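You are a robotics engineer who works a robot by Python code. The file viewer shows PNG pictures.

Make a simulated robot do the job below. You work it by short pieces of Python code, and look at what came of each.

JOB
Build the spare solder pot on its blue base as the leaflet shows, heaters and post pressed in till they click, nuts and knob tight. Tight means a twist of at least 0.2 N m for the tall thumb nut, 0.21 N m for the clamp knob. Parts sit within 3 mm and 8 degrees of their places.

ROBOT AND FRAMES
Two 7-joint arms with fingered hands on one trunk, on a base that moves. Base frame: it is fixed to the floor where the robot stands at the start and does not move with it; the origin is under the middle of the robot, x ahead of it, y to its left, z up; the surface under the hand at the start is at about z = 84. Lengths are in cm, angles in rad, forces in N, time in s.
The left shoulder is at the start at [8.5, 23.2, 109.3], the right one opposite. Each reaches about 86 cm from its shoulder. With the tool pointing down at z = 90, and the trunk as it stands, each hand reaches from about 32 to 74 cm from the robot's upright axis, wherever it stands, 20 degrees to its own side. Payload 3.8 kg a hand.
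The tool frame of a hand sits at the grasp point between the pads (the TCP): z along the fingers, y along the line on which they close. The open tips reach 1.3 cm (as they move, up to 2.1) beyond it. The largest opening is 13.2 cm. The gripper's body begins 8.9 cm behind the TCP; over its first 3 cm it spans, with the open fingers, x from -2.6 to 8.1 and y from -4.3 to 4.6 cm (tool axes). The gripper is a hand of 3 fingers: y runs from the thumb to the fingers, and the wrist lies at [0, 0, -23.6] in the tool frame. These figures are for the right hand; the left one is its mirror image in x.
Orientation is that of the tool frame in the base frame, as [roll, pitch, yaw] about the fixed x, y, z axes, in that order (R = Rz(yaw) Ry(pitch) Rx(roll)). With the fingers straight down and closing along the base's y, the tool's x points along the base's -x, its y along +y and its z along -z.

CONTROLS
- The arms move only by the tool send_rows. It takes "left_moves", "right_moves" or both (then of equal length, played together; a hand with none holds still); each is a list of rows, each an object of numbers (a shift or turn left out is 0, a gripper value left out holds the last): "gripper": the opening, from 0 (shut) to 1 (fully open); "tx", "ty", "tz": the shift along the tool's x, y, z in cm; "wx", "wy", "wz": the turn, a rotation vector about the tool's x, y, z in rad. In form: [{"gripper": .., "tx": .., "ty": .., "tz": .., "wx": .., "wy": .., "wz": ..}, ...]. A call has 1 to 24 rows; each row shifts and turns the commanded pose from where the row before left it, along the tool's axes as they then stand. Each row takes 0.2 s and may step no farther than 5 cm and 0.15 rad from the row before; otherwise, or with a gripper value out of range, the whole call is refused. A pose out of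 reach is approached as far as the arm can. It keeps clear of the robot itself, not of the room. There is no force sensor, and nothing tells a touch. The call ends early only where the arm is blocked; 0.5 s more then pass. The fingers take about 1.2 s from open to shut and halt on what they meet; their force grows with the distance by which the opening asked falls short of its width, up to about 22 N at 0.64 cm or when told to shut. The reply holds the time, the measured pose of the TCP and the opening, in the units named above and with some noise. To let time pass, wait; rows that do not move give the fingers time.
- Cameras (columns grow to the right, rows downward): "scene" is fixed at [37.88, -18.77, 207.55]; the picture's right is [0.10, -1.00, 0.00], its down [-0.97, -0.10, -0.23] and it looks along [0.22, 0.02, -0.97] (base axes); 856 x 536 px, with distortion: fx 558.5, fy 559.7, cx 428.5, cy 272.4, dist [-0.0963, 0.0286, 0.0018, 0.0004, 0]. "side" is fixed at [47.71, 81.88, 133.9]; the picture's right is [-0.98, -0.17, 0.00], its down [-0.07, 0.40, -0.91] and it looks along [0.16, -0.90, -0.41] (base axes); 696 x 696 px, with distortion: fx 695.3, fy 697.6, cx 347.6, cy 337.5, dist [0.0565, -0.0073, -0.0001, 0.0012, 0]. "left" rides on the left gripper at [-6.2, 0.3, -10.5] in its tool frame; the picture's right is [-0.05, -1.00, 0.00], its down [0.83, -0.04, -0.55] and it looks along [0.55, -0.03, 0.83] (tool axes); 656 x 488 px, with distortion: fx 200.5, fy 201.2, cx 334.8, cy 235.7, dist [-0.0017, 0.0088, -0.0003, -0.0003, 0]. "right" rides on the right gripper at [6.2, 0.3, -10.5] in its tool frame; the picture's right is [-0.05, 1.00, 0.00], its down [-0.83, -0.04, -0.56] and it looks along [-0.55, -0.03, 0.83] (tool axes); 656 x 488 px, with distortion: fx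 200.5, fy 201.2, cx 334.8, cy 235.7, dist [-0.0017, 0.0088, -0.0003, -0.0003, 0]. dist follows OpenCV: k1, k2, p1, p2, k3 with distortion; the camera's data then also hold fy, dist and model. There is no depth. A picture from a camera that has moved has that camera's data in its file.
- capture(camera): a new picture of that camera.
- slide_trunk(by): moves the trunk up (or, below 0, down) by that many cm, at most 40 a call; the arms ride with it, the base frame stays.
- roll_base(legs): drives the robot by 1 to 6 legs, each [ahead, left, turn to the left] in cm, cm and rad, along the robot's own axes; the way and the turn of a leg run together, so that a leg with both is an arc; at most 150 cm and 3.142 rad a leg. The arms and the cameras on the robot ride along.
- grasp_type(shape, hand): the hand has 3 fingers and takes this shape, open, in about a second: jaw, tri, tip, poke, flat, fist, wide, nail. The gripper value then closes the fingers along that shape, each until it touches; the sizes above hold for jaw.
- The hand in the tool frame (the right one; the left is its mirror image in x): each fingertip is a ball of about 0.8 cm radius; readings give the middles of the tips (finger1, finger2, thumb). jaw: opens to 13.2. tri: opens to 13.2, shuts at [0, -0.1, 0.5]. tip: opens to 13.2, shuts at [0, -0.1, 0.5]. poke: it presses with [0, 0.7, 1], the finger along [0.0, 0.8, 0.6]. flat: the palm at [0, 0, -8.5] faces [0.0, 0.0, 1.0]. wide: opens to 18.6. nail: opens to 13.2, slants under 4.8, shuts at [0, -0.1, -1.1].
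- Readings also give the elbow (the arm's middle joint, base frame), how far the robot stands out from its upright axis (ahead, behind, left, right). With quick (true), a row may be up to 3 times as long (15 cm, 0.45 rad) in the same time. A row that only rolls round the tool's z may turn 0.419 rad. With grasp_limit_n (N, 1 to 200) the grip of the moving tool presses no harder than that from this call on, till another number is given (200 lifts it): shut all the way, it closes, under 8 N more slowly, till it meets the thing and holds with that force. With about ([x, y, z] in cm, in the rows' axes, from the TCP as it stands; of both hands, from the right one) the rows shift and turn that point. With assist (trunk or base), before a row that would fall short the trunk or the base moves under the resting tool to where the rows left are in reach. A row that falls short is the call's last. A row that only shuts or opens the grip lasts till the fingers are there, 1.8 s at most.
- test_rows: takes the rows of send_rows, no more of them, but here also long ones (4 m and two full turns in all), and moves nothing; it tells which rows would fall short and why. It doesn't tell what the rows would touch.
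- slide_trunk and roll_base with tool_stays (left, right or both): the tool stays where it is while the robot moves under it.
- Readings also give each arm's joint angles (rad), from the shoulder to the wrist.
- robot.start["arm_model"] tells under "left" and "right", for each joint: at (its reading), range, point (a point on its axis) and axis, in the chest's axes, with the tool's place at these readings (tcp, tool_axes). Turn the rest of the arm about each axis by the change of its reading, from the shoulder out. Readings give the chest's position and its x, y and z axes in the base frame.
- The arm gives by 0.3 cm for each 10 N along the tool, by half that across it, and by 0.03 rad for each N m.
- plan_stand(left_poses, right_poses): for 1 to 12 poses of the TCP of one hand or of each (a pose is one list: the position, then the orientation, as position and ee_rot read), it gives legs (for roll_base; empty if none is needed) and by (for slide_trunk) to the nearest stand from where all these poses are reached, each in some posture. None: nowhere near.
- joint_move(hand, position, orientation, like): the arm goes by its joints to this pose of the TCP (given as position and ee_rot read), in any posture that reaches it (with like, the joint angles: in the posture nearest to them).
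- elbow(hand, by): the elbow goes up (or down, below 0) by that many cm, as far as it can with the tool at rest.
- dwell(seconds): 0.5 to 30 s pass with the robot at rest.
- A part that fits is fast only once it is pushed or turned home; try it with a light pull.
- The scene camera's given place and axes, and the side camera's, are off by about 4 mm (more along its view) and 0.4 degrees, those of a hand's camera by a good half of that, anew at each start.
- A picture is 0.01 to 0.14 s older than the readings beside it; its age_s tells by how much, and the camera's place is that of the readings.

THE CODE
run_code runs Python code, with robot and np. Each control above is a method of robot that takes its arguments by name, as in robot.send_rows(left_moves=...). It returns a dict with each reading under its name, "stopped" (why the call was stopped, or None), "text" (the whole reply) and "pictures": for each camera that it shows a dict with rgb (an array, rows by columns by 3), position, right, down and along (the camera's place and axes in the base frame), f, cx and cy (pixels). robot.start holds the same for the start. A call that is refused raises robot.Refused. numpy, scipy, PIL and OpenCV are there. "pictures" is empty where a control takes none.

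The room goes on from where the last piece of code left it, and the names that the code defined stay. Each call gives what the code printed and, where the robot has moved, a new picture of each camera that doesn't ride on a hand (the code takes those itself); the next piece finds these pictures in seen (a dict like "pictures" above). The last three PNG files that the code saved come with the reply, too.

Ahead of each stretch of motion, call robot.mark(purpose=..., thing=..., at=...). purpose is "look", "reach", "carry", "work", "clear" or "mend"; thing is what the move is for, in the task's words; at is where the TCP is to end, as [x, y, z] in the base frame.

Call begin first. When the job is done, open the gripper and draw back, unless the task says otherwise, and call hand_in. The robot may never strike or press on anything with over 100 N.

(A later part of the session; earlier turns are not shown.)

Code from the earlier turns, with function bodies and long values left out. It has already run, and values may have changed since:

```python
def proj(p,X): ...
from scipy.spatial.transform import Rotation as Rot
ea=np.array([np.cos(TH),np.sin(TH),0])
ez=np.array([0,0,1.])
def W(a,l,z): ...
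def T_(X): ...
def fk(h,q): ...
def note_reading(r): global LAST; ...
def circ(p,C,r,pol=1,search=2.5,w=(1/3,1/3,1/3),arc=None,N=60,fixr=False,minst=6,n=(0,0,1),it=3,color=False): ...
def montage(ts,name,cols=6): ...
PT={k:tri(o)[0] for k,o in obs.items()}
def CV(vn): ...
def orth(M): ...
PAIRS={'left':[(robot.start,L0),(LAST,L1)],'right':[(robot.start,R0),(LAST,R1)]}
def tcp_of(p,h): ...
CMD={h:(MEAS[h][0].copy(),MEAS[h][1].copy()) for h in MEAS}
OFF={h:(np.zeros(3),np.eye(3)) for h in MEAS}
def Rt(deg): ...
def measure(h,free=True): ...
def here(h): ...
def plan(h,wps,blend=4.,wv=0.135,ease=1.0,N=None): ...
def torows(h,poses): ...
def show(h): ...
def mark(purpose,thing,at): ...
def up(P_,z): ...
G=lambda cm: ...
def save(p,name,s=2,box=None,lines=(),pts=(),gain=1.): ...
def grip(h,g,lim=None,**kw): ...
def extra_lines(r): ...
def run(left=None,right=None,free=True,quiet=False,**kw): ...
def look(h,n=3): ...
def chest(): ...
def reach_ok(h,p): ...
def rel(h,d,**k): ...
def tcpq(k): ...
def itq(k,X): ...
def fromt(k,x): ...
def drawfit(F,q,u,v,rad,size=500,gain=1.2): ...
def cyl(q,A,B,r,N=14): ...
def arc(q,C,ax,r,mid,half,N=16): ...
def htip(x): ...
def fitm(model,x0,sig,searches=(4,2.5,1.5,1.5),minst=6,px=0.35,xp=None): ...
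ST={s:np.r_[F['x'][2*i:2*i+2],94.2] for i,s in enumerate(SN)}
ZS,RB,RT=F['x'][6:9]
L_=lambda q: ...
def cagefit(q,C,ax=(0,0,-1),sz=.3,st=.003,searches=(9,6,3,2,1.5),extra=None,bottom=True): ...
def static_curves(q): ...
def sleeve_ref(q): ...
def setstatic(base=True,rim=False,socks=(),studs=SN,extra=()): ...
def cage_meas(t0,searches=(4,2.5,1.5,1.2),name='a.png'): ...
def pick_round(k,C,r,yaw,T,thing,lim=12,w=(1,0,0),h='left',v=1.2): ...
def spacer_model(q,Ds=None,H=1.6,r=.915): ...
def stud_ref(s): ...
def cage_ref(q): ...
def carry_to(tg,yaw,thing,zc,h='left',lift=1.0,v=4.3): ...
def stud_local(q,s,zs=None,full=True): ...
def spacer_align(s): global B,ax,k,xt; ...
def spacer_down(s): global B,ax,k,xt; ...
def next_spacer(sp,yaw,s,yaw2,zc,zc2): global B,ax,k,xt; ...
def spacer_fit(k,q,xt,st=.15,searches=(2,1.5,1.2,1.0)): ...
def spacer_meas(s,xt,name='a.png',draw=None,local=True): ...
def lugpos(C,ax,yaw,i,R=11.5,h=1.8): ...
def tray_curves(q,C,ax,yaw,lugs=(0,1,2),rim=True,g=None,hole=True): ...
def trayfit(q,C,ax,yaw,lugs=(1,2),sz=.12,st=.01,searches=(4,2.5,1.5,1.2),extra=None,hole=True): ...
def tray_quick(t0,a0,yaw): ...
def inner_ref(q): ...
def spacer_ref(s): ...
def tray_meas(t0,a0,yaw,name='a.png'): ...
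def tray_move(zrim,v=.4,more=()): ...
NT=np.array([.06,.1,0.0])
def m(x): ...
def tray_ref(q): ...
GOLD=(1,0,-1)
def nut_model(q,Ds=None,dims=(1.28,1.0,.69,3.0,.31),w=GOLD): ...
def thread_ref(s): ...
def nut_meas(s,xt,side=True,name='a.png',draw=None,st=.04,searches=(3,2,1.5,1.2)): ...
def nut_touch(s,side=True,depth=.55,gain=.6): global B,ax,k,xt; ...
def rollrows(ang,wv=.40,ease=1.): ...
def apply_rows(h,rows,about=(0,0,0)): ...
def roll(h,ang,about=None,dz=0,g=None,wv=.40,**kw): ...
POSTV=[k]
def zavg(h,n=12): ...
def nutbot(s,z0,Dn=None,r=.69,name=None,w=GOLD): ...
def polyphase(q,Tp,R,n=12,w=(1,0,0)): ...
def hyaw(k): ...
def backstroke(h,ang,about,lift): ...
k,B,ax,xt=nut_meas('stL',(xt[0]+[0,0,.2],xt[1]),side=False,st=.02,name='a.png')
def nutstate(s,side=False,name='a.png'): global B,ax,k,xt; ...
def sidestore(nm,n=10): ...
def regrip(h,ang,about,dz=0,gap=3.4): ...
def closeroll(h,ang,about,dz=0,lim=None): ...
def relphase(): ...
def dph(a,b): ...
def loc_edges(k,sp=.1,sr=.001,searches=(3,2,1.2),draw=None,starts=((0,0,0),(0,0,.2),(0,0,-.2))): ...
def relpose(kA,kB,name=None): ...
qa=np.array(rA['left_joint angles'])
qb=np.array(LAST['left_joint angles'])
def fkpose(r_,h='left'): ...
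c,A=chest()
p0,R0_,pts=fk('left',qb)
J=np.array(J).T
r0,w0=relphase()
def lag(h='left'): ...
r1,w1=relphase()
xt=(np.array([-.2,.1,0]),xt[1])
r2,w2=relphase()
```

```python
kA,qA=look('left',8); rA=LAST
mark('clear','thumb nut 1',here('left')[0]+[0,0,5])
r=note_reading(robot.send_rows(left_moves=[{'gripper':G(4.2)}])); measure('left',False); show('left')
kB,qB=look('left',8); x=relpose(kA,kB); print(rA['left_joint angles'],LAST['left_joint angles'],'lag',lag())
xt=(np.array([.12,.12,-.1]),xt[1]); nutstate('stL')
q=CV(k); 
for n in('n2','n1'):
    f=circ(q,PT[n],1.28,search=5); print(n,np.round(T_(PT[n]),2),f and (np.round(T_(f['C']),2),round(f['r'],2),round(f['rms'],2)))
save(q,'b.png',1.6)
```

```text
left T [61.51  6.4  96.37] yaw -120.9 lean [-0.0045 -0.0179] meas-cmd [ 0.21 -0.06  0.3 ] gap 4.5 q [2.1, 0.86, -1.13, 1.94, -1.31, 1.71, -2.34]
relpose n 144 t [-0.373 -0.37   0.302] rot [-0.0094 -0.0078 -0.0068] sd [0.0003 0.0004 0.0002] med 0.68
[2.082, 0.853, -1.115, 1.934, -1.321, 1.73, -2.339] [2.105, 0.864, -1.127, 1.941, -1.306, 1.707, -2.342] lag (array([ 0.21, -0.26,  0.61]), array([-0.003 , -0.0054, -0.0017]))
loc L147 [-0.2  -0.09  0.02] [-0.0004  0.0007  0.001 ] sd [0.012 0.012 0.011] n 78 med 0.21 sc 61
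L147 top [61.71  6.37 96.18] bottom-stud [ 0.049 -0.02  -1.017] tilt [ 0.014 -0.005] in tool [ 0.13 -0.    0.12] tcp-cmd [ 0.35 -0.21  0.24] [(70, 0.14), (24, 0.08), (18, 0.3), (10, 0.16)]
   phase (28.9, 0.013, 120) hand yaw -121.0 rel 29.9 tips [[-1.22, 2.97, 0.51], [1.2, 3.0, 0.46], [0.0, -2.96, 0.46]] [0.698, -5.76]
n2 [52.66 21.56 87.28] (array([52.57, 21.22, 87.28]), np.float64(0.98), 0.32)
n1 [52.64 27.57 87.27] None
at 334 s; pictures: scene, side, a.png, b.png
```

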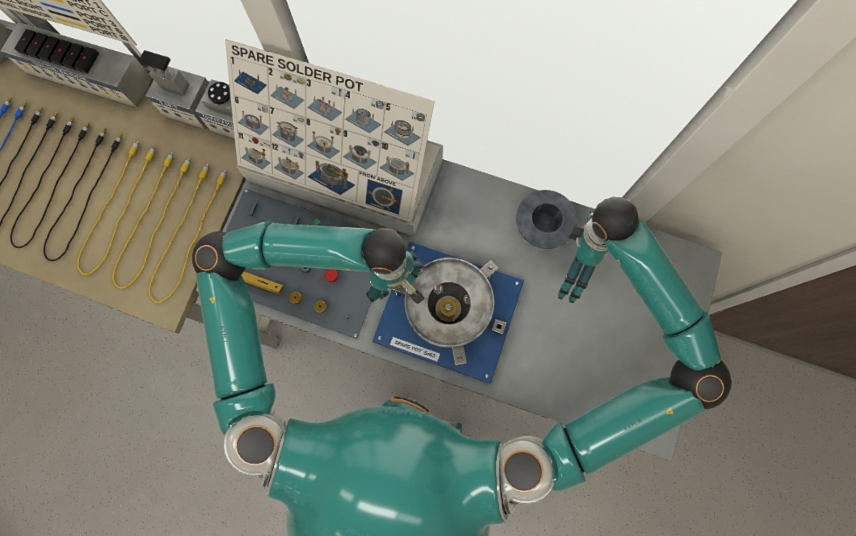

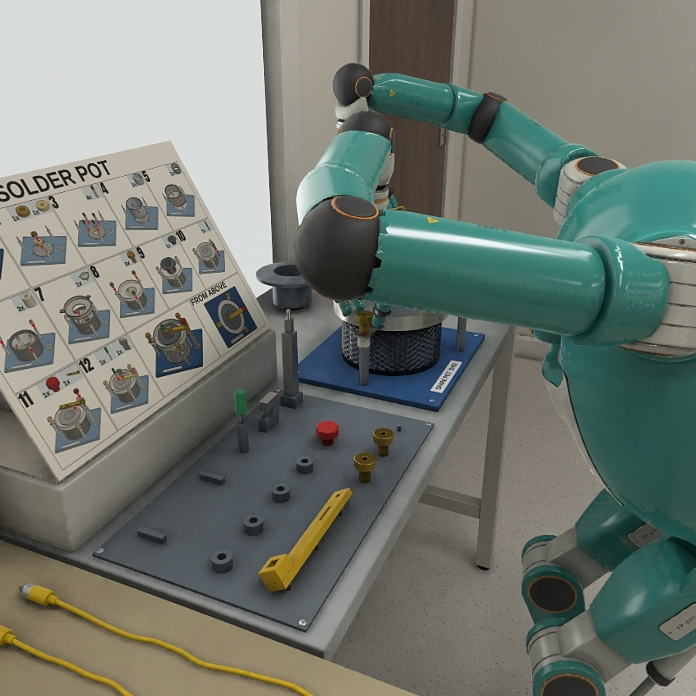

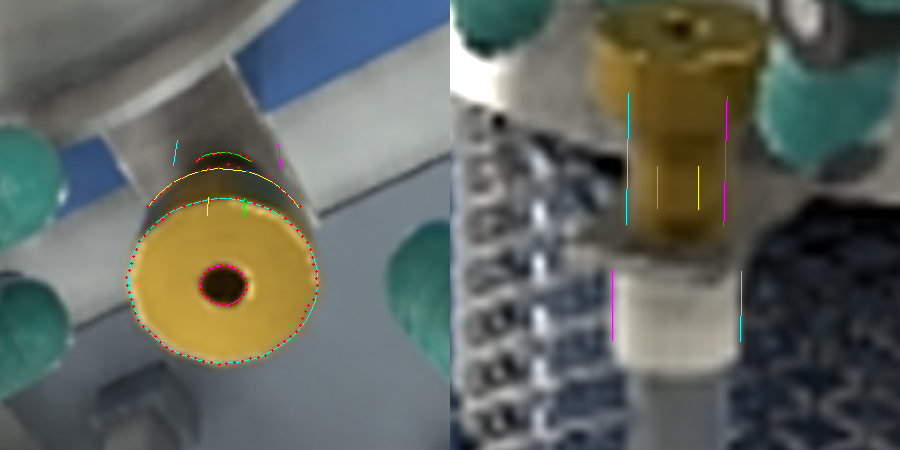

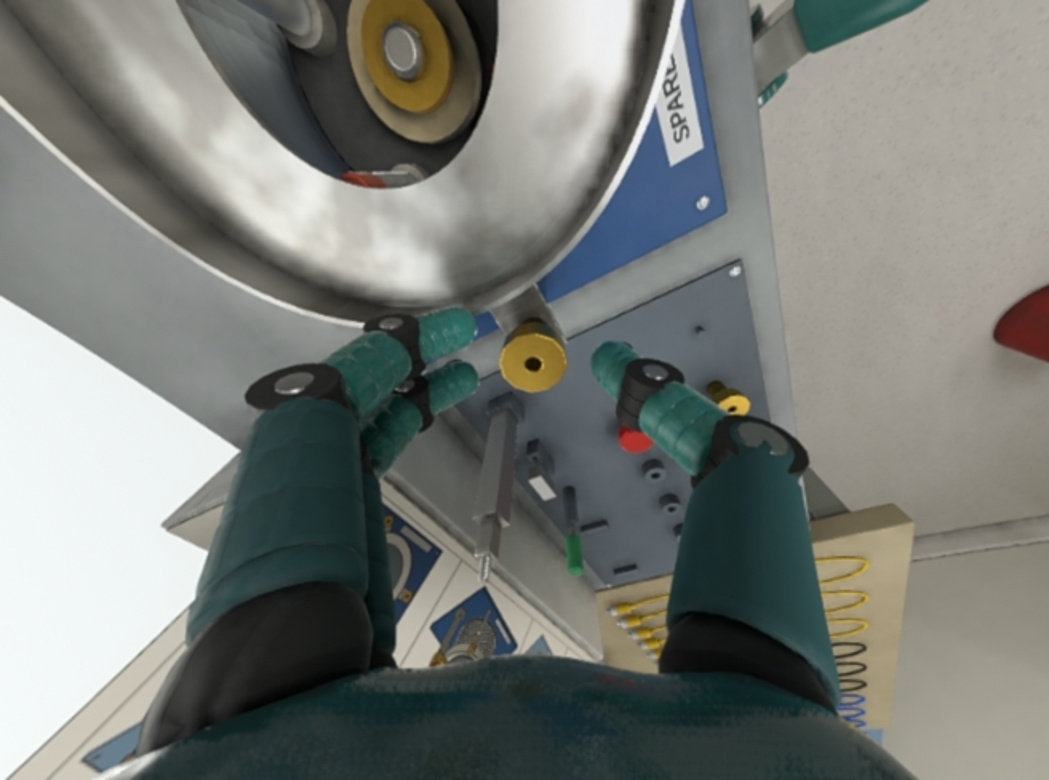

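```python
POSTV+= [k]
OFF['left']=(W(.3,-.1,0)-W(0,0,0),OFF['left'][1])
def plan_yaw(h,wps,yaws,**kw):
    """like plan, but yaw (deg, unwrapped; first = now) runs evenly over the whole path"""
    N=int(np.ceil(abs(np.radians(yaws[1]-yaws[0]))/kw.pop('wv',.14)+1+kw.pop('pad',0)))
    hold=kw.pop('hold',0)
    p=plan(h,[{a:b for a,b in w.items() if a!='R'} for w in wps],**kw)
    if len(p)<N+hold: p=plan(h,[{a:b for a,b in w.items() if a!='R'} for w in wps],N=N+hold,**kw)
    n=len(p)-hold; kk=np.arange(n)+.5; sp=np.minimum(1,np.minimum(kk,n-kk)); u=np.r_[np.zeros(hold),np.cumsum(sp)/sp.sum()]
    R0=CMD[h][1]; R1=OFF[h][1].T@Rt(yaws[1]); Rz=lambda d:Rot.from_euler('z',d,degrees=True).as_matrix()
    dy=yaws[1]-yaws[0]; E=Rot.from_matrix(R1@(Rz(dy)@R0).T).as_rotvec()
    return [(P_,Rot.from_rotvec(E*t).as_matrix()@Rz(dy*t)@R0,g) for (P_,_,g),t in zip(p,u)]
print(OFF['left'][0],Rot.from_matrix(OFF['left'][1]).as_rotvec())
tg=up(PT['n2'],90.3)-Rt(45)@np.r_[NT[:2],0]
pl=plan_yaw('left',[dict(d=(0,0,3.5),v=2.2,b=2),dict(p=up(tg,98),v=4,b=4),dict(p=tg,v=3)],(-120.8,45),hold=1)
print(len(pl),[np.round(T_(p[0]),1).tolist() for p in pl[:4]],max(np.linalg.norm([r['wx'],r['wy'],r['wz']]) for r in torows('left',pl)))
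mark('reach','thumb nut 2',tg)
if reach_ok('left',pl):
    run(pl); k,q=look('left',4); f=circ(q,PT['n2'],1.28,search=6); print(np.round(T_(f['C']),2),f['r'],f['rms'],np.round(itq(k,f['C']),2)); save(q,'a.png',1.6)
```

```text
[ 0.26712459 -0.16924672  0.        ] [ 0.0019776  -0.0004892   0.00166375]
23 [[61.3, 6.5, 96.5], [61.3, 6.5, 97.3], [61.3, 6.5, 98.0], [61.2, 6.7, 98.8]] 0.13772377790345428
left T [52.77 21.51 90.45] yaw 45.3 lean [ 0.0025 -0.0024] meas-cmd [ 0.3  -0.13  0.15] gap 4.31 q [2.08, 1.48, -1.38, 2.39, -1.31, 1.46, 0.33]
[52.7  21.5  87.28] 1.2373825359317314 0.20375800734357408 [0.05 0.05 3.17]
at 339 s; pictures: scene, side, a.png
```

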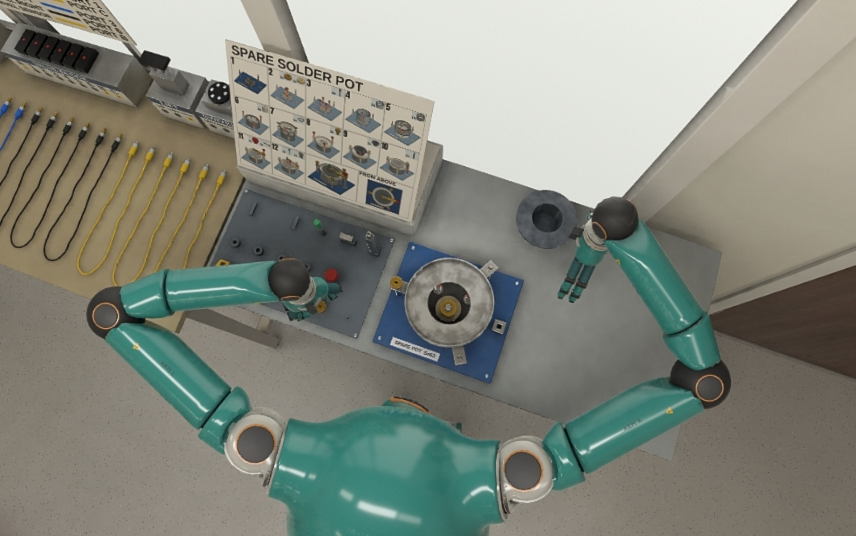

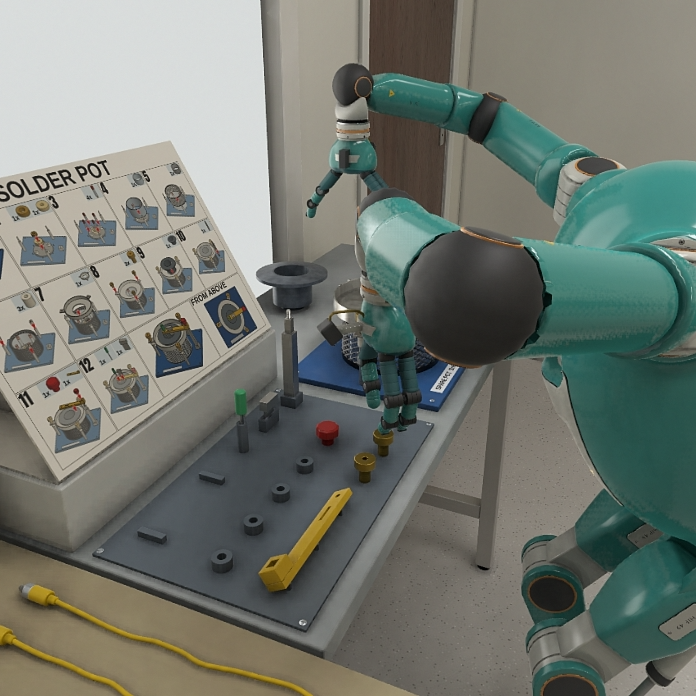

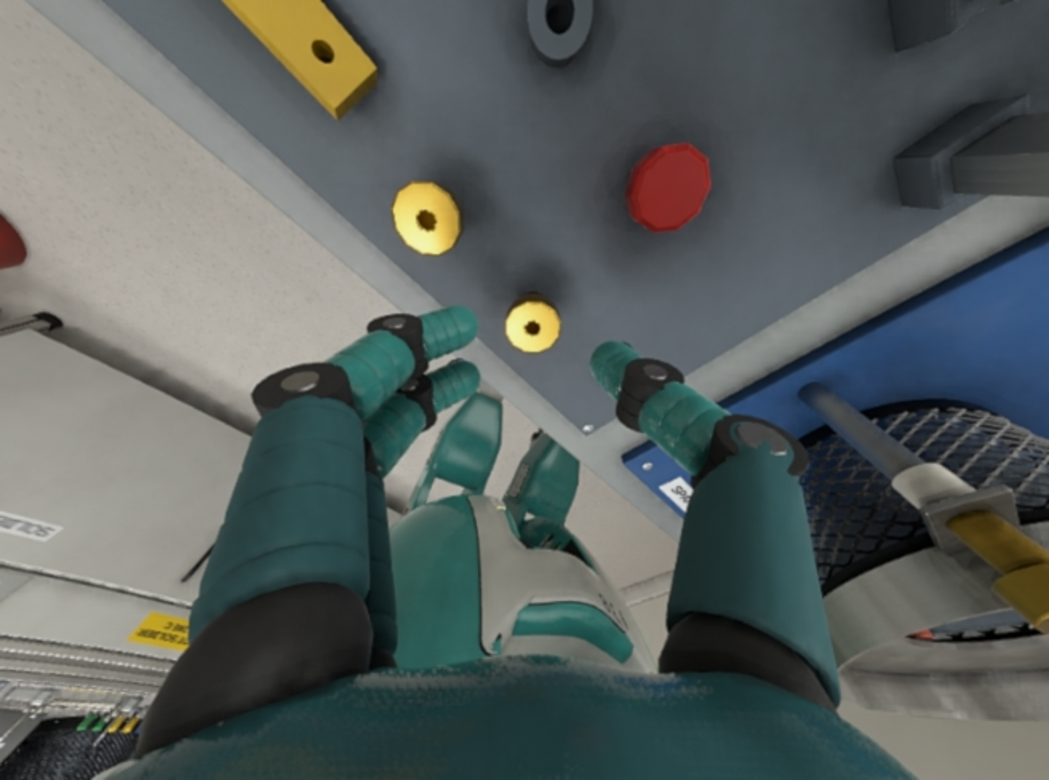

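```python
PARTV=[k]; NT=np.array([.1,.12,0.])
t=pick_round(k,f['C'],1.28,45,NT,'thumb nut 2',lim=14)
if t is not None:
    tg=up(ST['stF'],98.2)-Rt(158)@np.array([.12,.14,0])
    P_=here('left')[0]
    pl=plan_yaw('left',[dict(d=(0,0,1.2),v=1,b=0),dict(p=up(P_,101.5),v=3.2,b=3),dict(p=up(tg,101.5),v=4.3,b=1.5),dict(p=tg,v=1.5)],(45,158),hold=2)
    print(len(pl)); mark('carry','thumb nut 2',tg)
    if reach_ok('left',pl):
        run(pl); setstatic(True,False,[],['stF'],[tray_ref,thread_ref('stF')]); xt=(np.array([.12,.14,0.]),np.array([0,0,1.]))
        k,B,ax,xt=nut_meas('stF',xt,side=True,draw='b.png'); print(LAST["left joints allow a turn about the tool's z of"])
```

```text
left T [52.73 21.52 87.18] yaw 44.6 lean [-0.0015  0.0041] meas-cmd [ 0.16 -0.09  0.05] gap 4.31 q [2.01, 1.46, -1.41, 2.4, -1.41, 1.42, 0.34]
L149 [ 0.08  0.08 -0.1 ] 1.223
left gap 1.63 tips [[-1.23, 1.48, 0.5], [1.15, 1.59, 0.56], [0.04, -1.96, 0.36]]
18
left T [ 51.7  -10.6   98.19] yaw 157.6 lean [-0.0035  0.0076] meas-cmd [0.37 0.01 0.14] gap 1.64 q [2.71, 0.49, -1.52, 1.89, -0.94, 1.26, 2.78]
loc L150 [-0.15 -0.04  0.13] [ 0.0002 -0.      0.0001] sd [0.018 0.024 0.011] n 128 med 0.25 sc 92
L150 top [ 51.75 -10.84  98.21] bottom-stud [-0.091  0.188  1.016] tilt [-0.053  0.038] in tool [ 0.1   0.05 -0.15] tcp-cmd [ 0.35 -0.14  0.02] [(54, 0.3), (24, 0.14), (10, 0.41), (9, 0.76), (6, 0.28), (6, 0.11), (6, 0.19)]
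[5.934, -0.349]
at 346 s; pictures: scene, side, b.png, a.png
```

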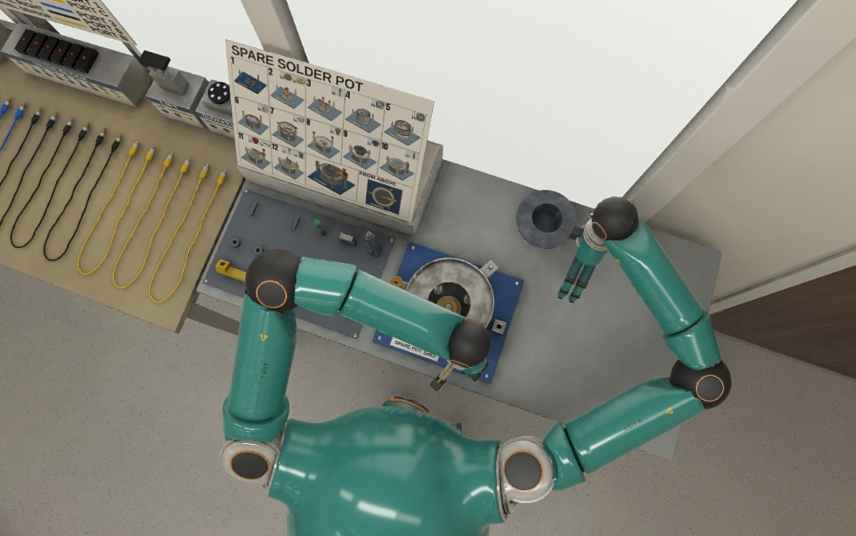

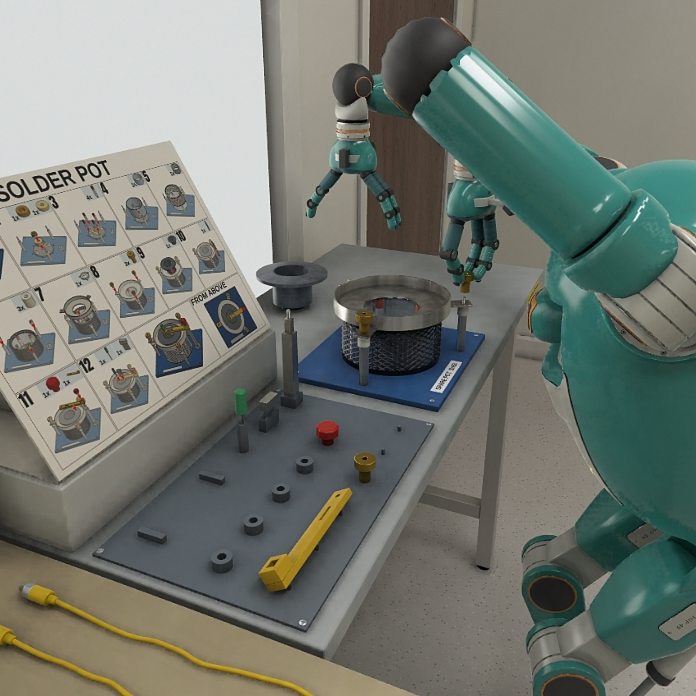

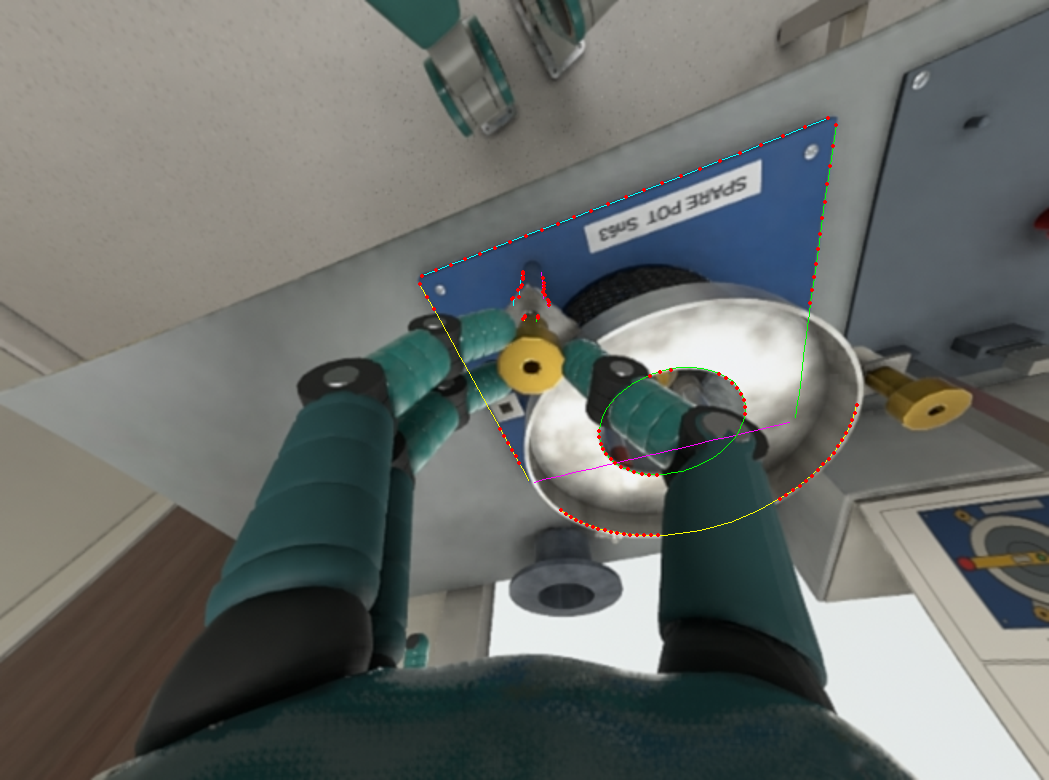

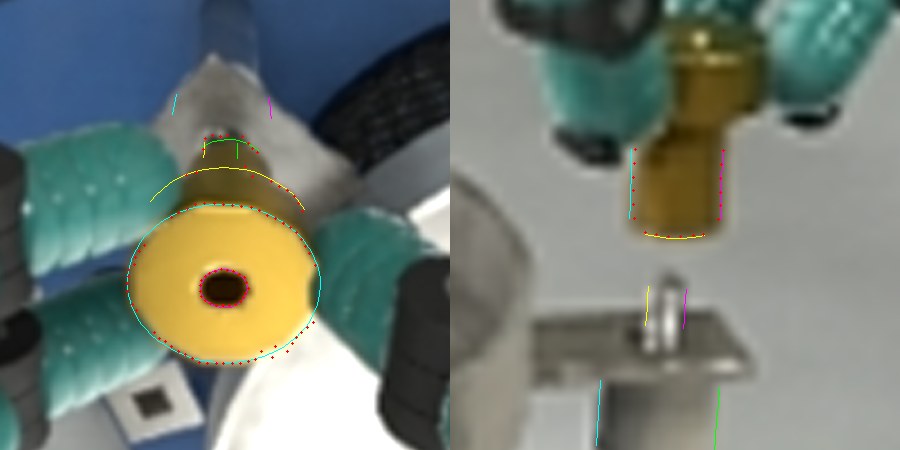

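```python
def nut_model(q,Ds=None,dims=(1.28,1.0,.69,3.0,.31),w=GOLD,wt=(1,0,0)):
    rh,th,rs,H,ho=dims
    def m(x):
        Tp=x[:3]; ax=np.r_[x[3:5],-1]; ax/=np.linalg.norm(ax)
        c=[(q,arc(q,Tp,ax,rh,0,1.2,28),dict(w=(1,0,0),minst=6,search=3)),(q,arc(q,Tp,ax,rh,np.pi,1.85,42),dict(w=w,minst=6,search=3))]
        if ho: c+=[(q,arc(q,Tp,ax,ho,0,3.1,24),dict(w=(1,0,0),minst=8,search=2.5,wt=1.5))]
        c+=[(q,arc(q,Tp+th*ax,ax,rh-.02,0,1.0,20),dict(search=2,minst=5,wt=.7)),(q,arc(q,Tp+H*ax,ax,rs,0,.9,12),dict(search=2.5,minst=5,wt=1.3))]
        for D_ in (Ds or []): c+=[(D_,l,dict(search=2,w=w,minst=3,wt=1.5)) for l in cyl(D_,Tp+(th+.8)*ax,Tp+(H-.1)*ax,rs,6)]+[(D_,arc(D_,Tp+H*ax,ax,rs,0,.7,6),dict(search=2,w=w,minst=3))]
        return c
    return m
k,B,ax,xt=nut_meas('stF',xt,side=True,st=.05)
k,B,ax,xt=nut_meas('stF',xt,side=False,st=.05,name='b.png')
Dn=sidestore('n2_a')
F=fitm(lambda x:[(Dn,l,dict(search=2.5)) for l in cyl(Dn,up(ST['stF'],91.4)+x[0]*ea,up(ST['stF'],92.5)+x[0]*ea,.915,6)+cyl(Dn,up(ST['stF'],86.5)+x[0]*ea,up(ST['stF'],90.5)+x[0]*ea,RB,8)],[0.],[.3]); print('side offset of stud',F['x'],F['rms'])
montage([drawfit(F,Dn,*proj(Dn,up(ST['stF'],92)),45,800,gain=1.3)],'c.png')
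```

```text
loc L151 [-0.15 -0.04  0.13] [ 0.0002 -0.      0.0001] sd [0.018 0.024 0.012] n 126 med 0.25 sc 91
L151 top [ 51.78 -10.86  98.15] bottom-stud [-0.122  0.114  0.954] tilt [-0.074  0.019] in tool [ 0.13  0.06 -0.08] tcp-cmd [ 0.36 -0.14  0.01] [(25, 0.27), (29, 0.23), (24, 0.12), (9, 0.27), (8, 0.45), (6, 0.08), (6, 0.34), (6, 0.49)]
loc L152 [-0.15 -0.04  0.13] [ 0.0002 -0.      0.0001] sd [0.018 0.024 0.012] n 118 med 0.26 sc 84
L152 top [ 51.82 -10.87  98.07] bottom-stud [-0.016  0.139  0.878] tilt [-0.052  0.032] in tool [ 0.17  0.06 -0.01] tcp-cmd [ 0.36 -0.14  0.02] [(23, 0.17), (29, 0.22), (24, 0.17), (11, 0.23), (10, 0.34)]
side offset of stud [0.04931508] [(4, 0.13), (6, 0.16), (8, 0.2), (8, 0.11)]
at 346 s; pictures: a.png, b.png, c.png
```

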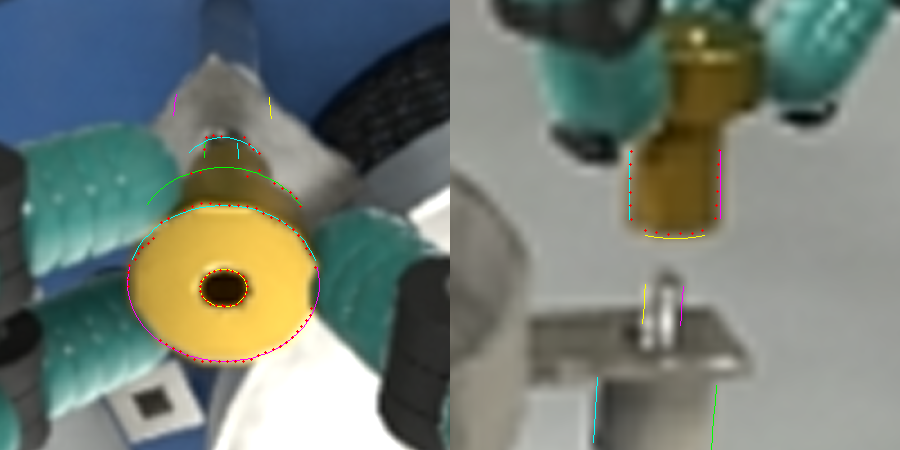

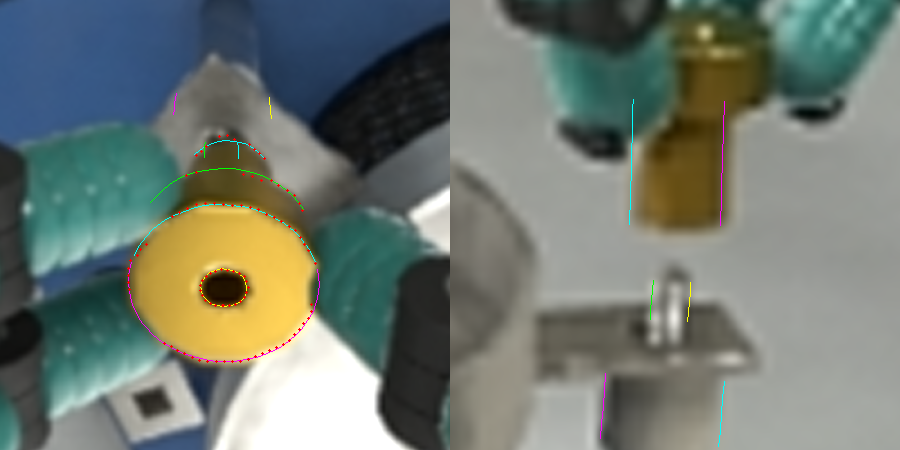

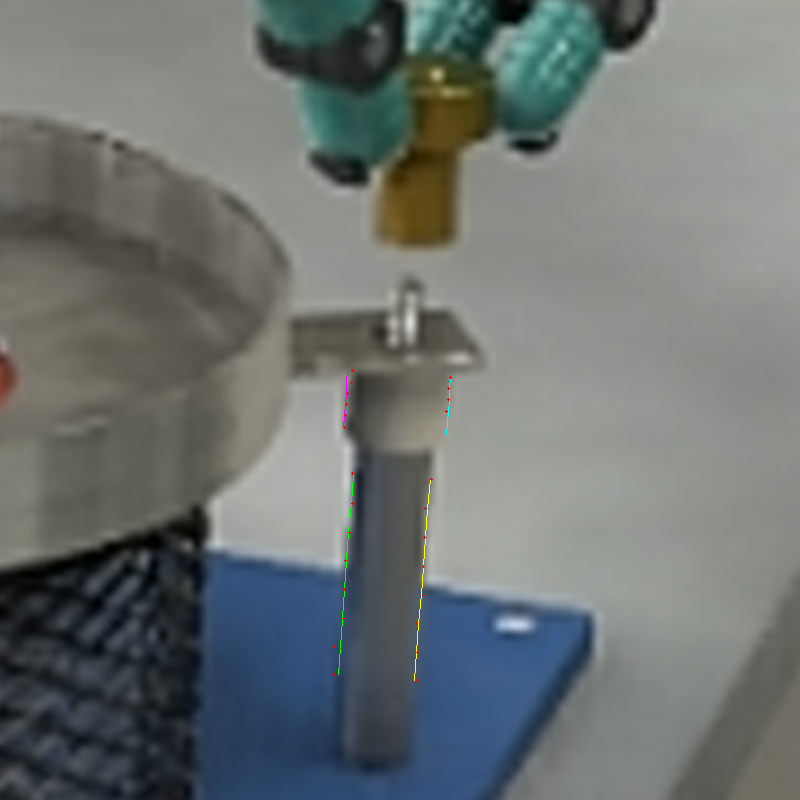

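```python
run(rel('left',W(.13,-.13,0)-W(0,0,0)+[0,0,-.65],v=.4),free=False,quiet=True)
k,B,ax,xt=nut_meas('stF',xt,side=True,st=.03)
```

```text
loc L153 [0.01 0.04 0.07] [0.0002 0.0001 0.0004] sd [0.016 0.023 0.012] n 122 med 0.23 sc 91
L153 top [ 51.85 -10.97  97.46] bottom-stud [0.033 0.014 0.259] tilt [-0.044  0.022] in tool [ 0.09  0.07 -0.11] tcp-cmd [ 0.33 -0.12 -0.05] [(23, 0.27), (30, 0.19), (24, 0.09), (14, 0.3), (10, 0.42), (5, 0.32), (6, 0.15), (6, 0.3)]
at 347 s; pictures: scene, side, a.png
```

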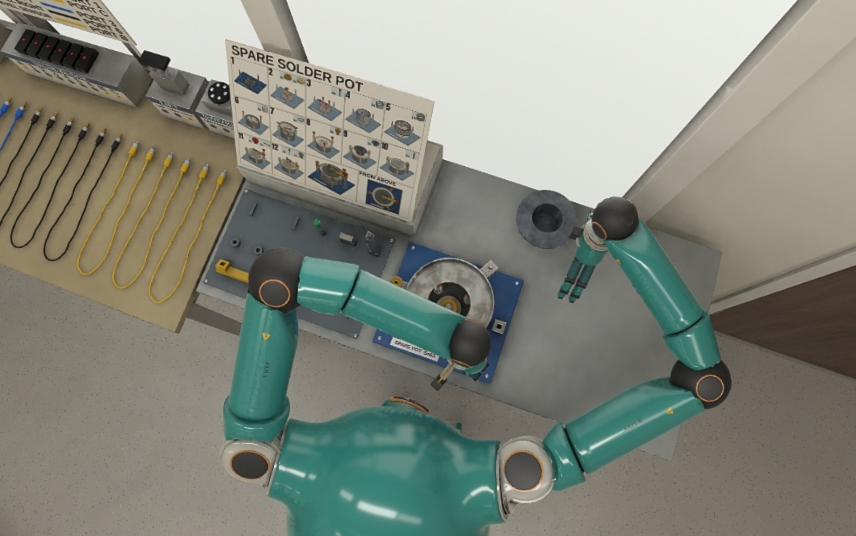

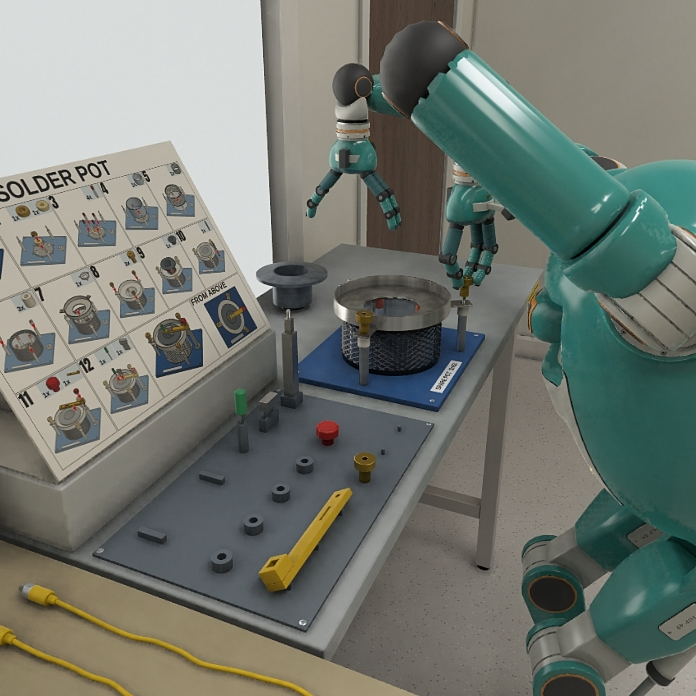

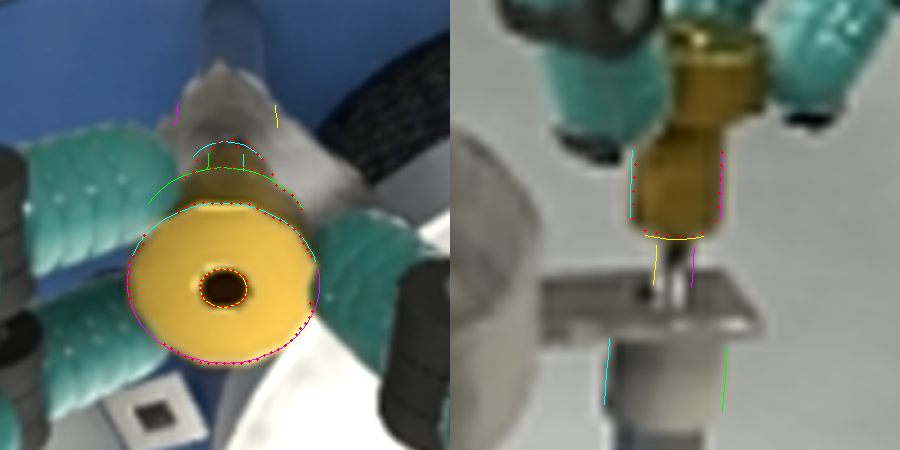

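```python
def Wd(a,l,z=0): return W(a,l,z)-W(0,0,0)
def nut_feed(s,ztop=96.48):
    global k,B,ax,xt
    top=B-3*ax; e1=(ST[s]-B)*[.5,.5,0]; e2=(ST[s]-top)*[.8,.8,0]-e1; dz=ztop-top[2]
    mark('work','thumb nut: slide onto the stud',here('left')[0]+[0,0,dz])
    run(plan('left',[dict(d=e1+[0,0,dz*.55],v=.25,b=.1),dict(d=e2+[0,0,dz*.45],v=.2)],ease=.5),free=False,quiet=True)
    k,B,ax,xt=nut_meas(s,xt,side=True,st=.03)
nut_feed('stF')
```

```text
loc L154 [0.01 0.01 0.  ] [0.0004 0.0006 0.0007] sd [0.017 0.022 0.011] n 118 med 0.23 sc 88
L154 top [ 51.76 -10.9   96.61] bottom-stud [ 0.019  0.015 -0.591] tilt [-0.018 -0.   ] in tool [ 0.09  0.01 -0.18] tcp-cmd [ 0.35 -0.16  0.01] [(25, 0.26), (27, 0.12), (24, 0.09), (13, 0.37), (4, 0.22), (5, 0.38), (6, 0.18), (6, 0.29)]
at 348 s; pictures: scene, side, a.png
```

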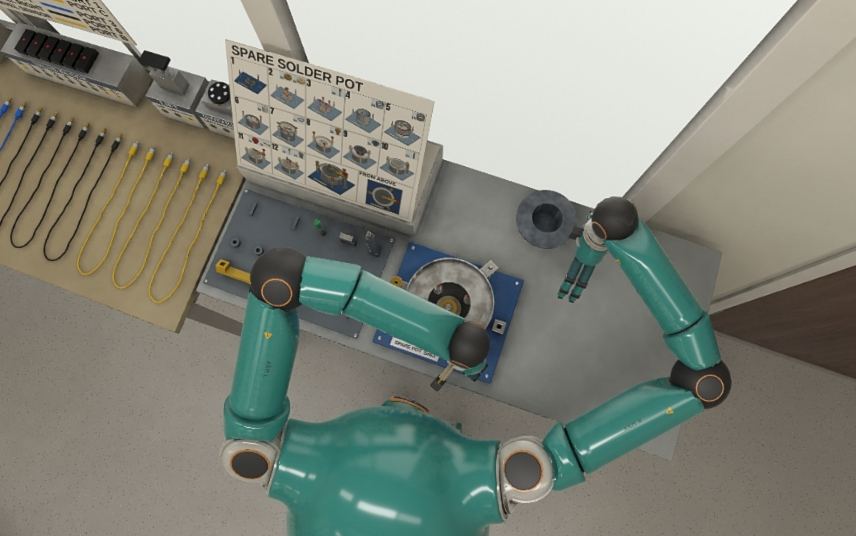

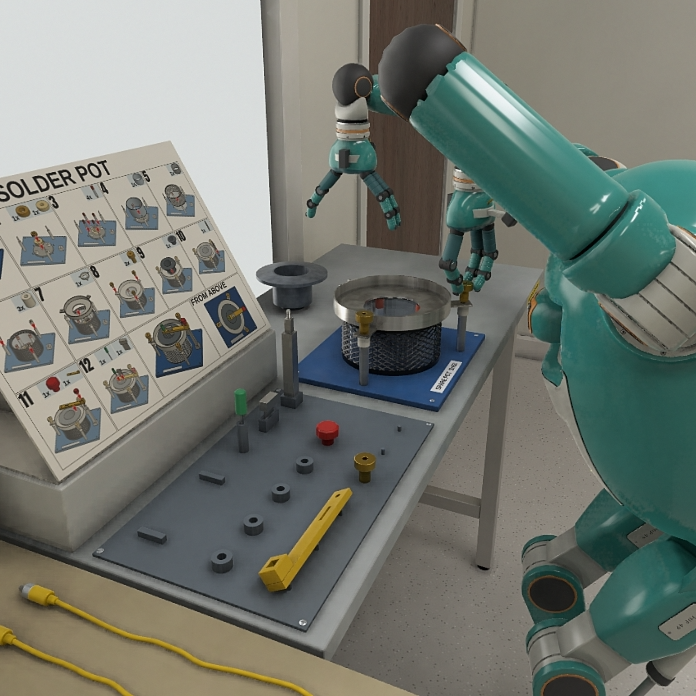

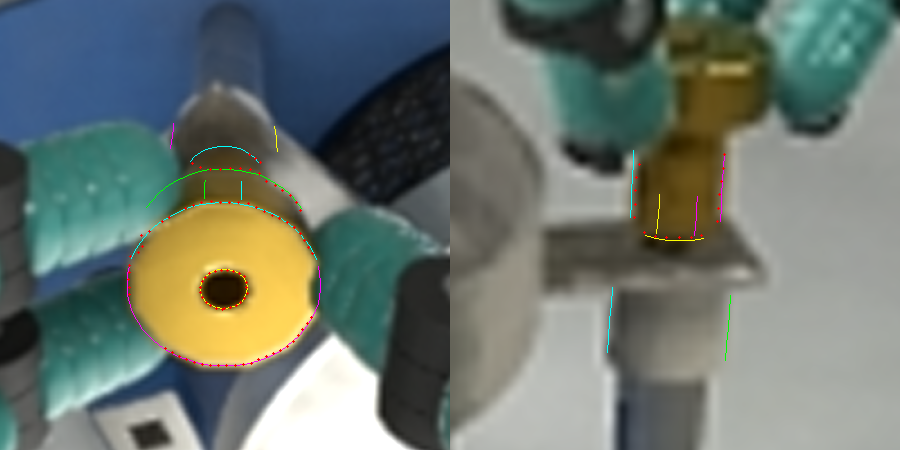

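```python
def regrip(h,ang,about,lift=0,gap=3.4,dxy=(0,0)):
    ws=-rollrows(ang,wv=.41); rows=[{'wz':round(float(w),5)} for w in ws]
    if lift>0: rows[0]['tz']=-lift*.6; rows[1]['tz']=-lift*.4
    elif lift<0:
        for r in rows: r['tz']=-lift/len(rows)
    ab=[float(about[0]),float(about[1]),0.]; allr=[{'gripper':G(gap)}]+rows
    try: r=robot.send_rows(**{h+'_moves':allr},about=ab)
    except robot.Refused as e: print('refused',str(e)[:200]); return None
    note_reading(r); apply_rows(h,rows,ab); ex=extra_lines(r)
    if ex: print('NOTE',ex)
    measure(h,False); show(h); return r
def firststroke(h,ang,about,push=.13):
    ws=rollrows(ang,wv=.41); rows=[{'wz':round(float(w),5)} for w in ws]
    rows[0]['tz']=push*.6; rows[1]['tz']=push*.4
    ab=[float(about[0]),float(about[1]),0.]
    r=note_reading(robot.send_rows(**{h+'_moves':rows},about=ab)); apply_rows(h,rows,ab); ex=extra_lines(r)
    if ex: print('NOTE',ex)
    measure(h,False); show(h); return r
nutstate('stF',side=True); r0,w0=relphase()
mark('work','thumb nut 2: screw on',here('left')[0]-[0,0,.1])
firststroke('left',5.85,[.11,.04])
nutstate('stF',side=True); print(np.round(T_(CMD['left'][0]),2))
```

```text
loc L155 [-0.02  0.02  0.01] [0.0005 0.0012 0.0007] sd [0.017 0.022 0.012] n 112 med 0.19 sc 85
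L155 top [ 51.75 -10.91  96.62] bottom-stud [ 0.015  0.    -0.582] tilt [-0.017 -0.001] in tool [ 0.08  0.01 -0.19] tcp-cmd [ 0.35 -0.17  0.  ] [(25, 0.27), (27, 0.14), (24, 0.08), (13, 0.38), (4, 0.18), (5, 0.33), (6, 0.21), (6, 0.19)]
   phase (25.4, 0.014, 98) hand yaw 157.5 rel 17.9 tips [[-1.23, 1.48, 0.5], [1.19, 1.5, 0.62], [0.02, -1.89, 0.42]] [5.934, -0.349]
left T [ 51.71 -10.84  96.37] yaw -177.7 lean [0.0021 0.0017] meas-cmd [ 0.41 -0.09  0.08] gap 1.56 q [2.21, 0.32, -1.04, 1.91, -1.34, 1.76, -2.82]
loc L156 [-0.07  0.02  0.09] [0.0002 0.0012 0.0007] sd [0.016 0.022 0.011] n 123 med 0.22 sc 95
L156 top [ 51.77 -10.93  96.52] bottom-stud [ 0.066 -0.045 -0.679] tilt [-0.006 -0.011] in tool [-0.01  0.04 -0.22] tcp-cmd [ 0.47 -0.14  0.01] [(22, 0.16), (26, 0.21), (24, 0.07), (14, 0.43), (10, 0.29), (4, 0.48), (6, 0.08), (6, 0.19)]
   phase (1.6, 0.016, 84) hand yaw -177.7 rel 29.3 tips [[-1.23, 1.48, 0.5], [1.18, 1.4, 0.52], [0.03, -1.79, 0.33]] [0.175, -6.283]
[ 51.3  -10.75  96.29]
at 352 s; pictures: scene, side, a.png
```

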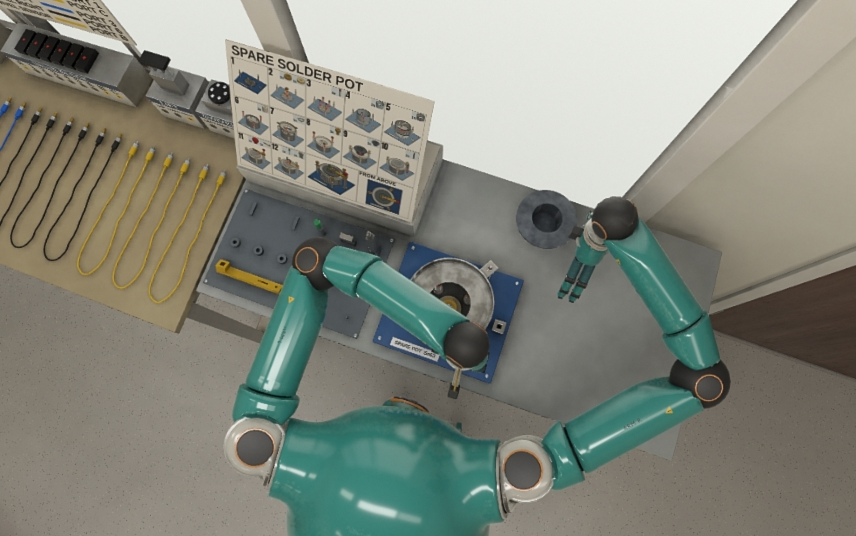

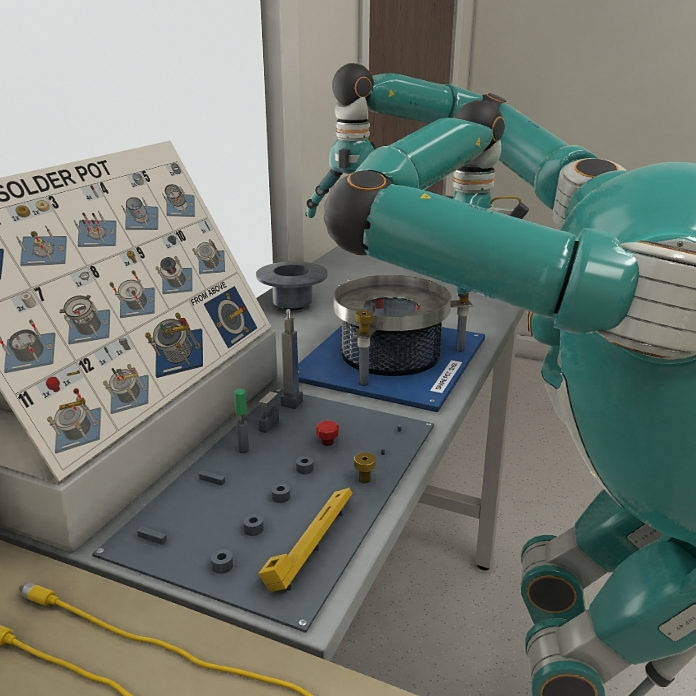

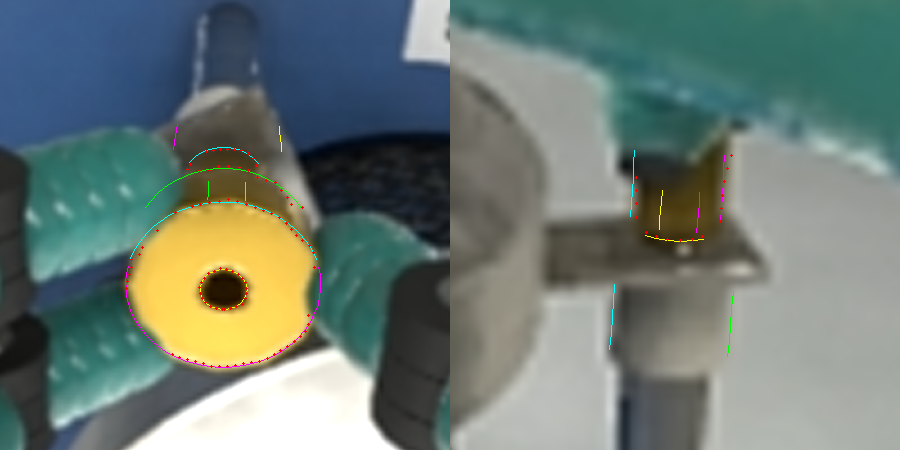

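```python
ZSEAT=96.18
def run_down(s,name,lift0=.15,about=(.11,.08),maxn=4,zseat=None,stop=.115):
    global xt
    zseat=zseat or ZSEAT; lift=lift0
    for i in range(maxn):
        mark('work',name+': regrip for the next turn',here('left')[0]+[0,0,lift])
        ang=min(5.85,-LAST["left joints allow a turn about the tool's z of"][1]-.3)
        if regrip('left',ang,about,lift=lift) is None or LAST['stopped']: return
        xt=(xt[0]+[0,0,lift],tcpq(k)[1].T@-ez); nutstate(s,name='b.png'); z=fromt(k,xt[0])[2]; lift=0
        if np.linalg.norm(xt[0][:2]-about)>.2 or not -.35<xt[0][2]<.35: print('OFF'); return
        if z-zseat<stop: print('remaining %.3f'%(z-zseat)); return z-zseat
        mark('work',name+': screw down',here('left')[0])
        ang=min(5.85,LAST["left joints allow a turn about the tool's z of"][0]-.05)
        closeroll('left',ang,about,lim=22)
        if LAST['stopped']: return
        t=np.array(LAST['left_fingertips']); print('   tips',t.tolist(),'lag',lag())
        if t[0,1]-t[1,1]>.35: print('RESISTS'); nutstate(s); return
rem=run_down('stF','thumb nut 2',maxn=2)
```

```text
left T [ 51.68 -10.88  96.51] yaw 157.7 lean [-0.0037  0.0012] meas-cmd [ 0.34 -0.18  0.06] gap 3.43 q [2.75, 0.48, -1.6, 1.91, -0.92, 1.18, 2.77]
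loc L157 [-0.07 -0.02  0.04] [ 0.0004 -0.0003  0.0014] sd [0.018 0.02  0.011] n 112 med 0.18 sc 88
L157 top [ 51.82 -10.95  96.49] bottom-stud [ 0.116 -0.038 -0.714] tilt [-0.007  0.001] in tool [ 0.15 -0.05 -0.03] tcp-cmd [ 0.32 -0.24  0.02] [(28, 0.21), (42, 0.12), (24, 0.1), (20, 0.37), (12, 0.05)]
   phase (0.9, 0.015, 120) hand yaw 157.6 rel 23.3 tips [[-1.22, 2.64, 0.64], [1.19, 2.54, 0.45], [0.09, -2.59, 0.41]] [5.934, -0.349]
left T [ 51.53 -10.82  96.38] yaw -177.8 lean [-0.0031  0.0056] meas-cmd [ 0.23 -0.07 -0.06] gap 1.67 q [2.22, 0.33, -1.06, 1.91, -1.33, 1.75, -2.82]
   tips [[-1.17, 1.17, 0.51], [1.16, 1.58, 0.54], [-0.01, -1.8, 0.32]] lag (array([ 0.1 , -0.15,  0.23]), array([ 0.0013,  0.0006, -0.0034]))
left T [ 51.53 -10.9   96.5 ] yaw 157.7 lean [-0.0026  0.0069] meas-cmd [ 0.19 -0.19  0.06] gap 3.39 q [2.74, 0.47, -1.59, 1.91, -0.93, 1.19, 2.77]
loc L158 [0.08 0.09 0.11] [-0.     -0.0005  0.0012] sd [0.015 0.022 0.011] n 125 med 0.24 sc 91
L158 top [ 51.83 -10.92  96.38] bottom-stud [ 0.126 -0.005 -0.818] tilt [-0.007  0.   ] in tool [ 0.15 -0.02  0.08] tcp-cmd [ 0.35 -0.17  0.02] [(28, 0.18), (42, 0.12), (24, 0.11), (19, 0.2), (12, 0.08)]
   phase (25.2, 0.018, 120) hand yaw 157.5 rel 17.7 tips [[-1.19, 2.5, 0.54], [1.23, 2.51, 0.53], [-0.03, -2.54, 0.45]] [5.934, -0.349]
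left T [ 51.69 -10.75  96.45] yaw -177.6 lean [-0.001   0.0089] meas-cmd [ 0.39 -0.01  0.01] gap 1.59 q [2.22, 0.33, -1.06, 1.9, -1.33, 1.75, -2.82]
   tips [[-1.27, 1.19, 0.55], [1.26, 1.52, 0.58], [-0.03, -1.71, 0.23]] lag (array([ 0.22, -0.03,  0.  ]), array([ 0.0071, -0.0008,  0.    ]))
at 380 s; pictures: scene, side, b.png
```

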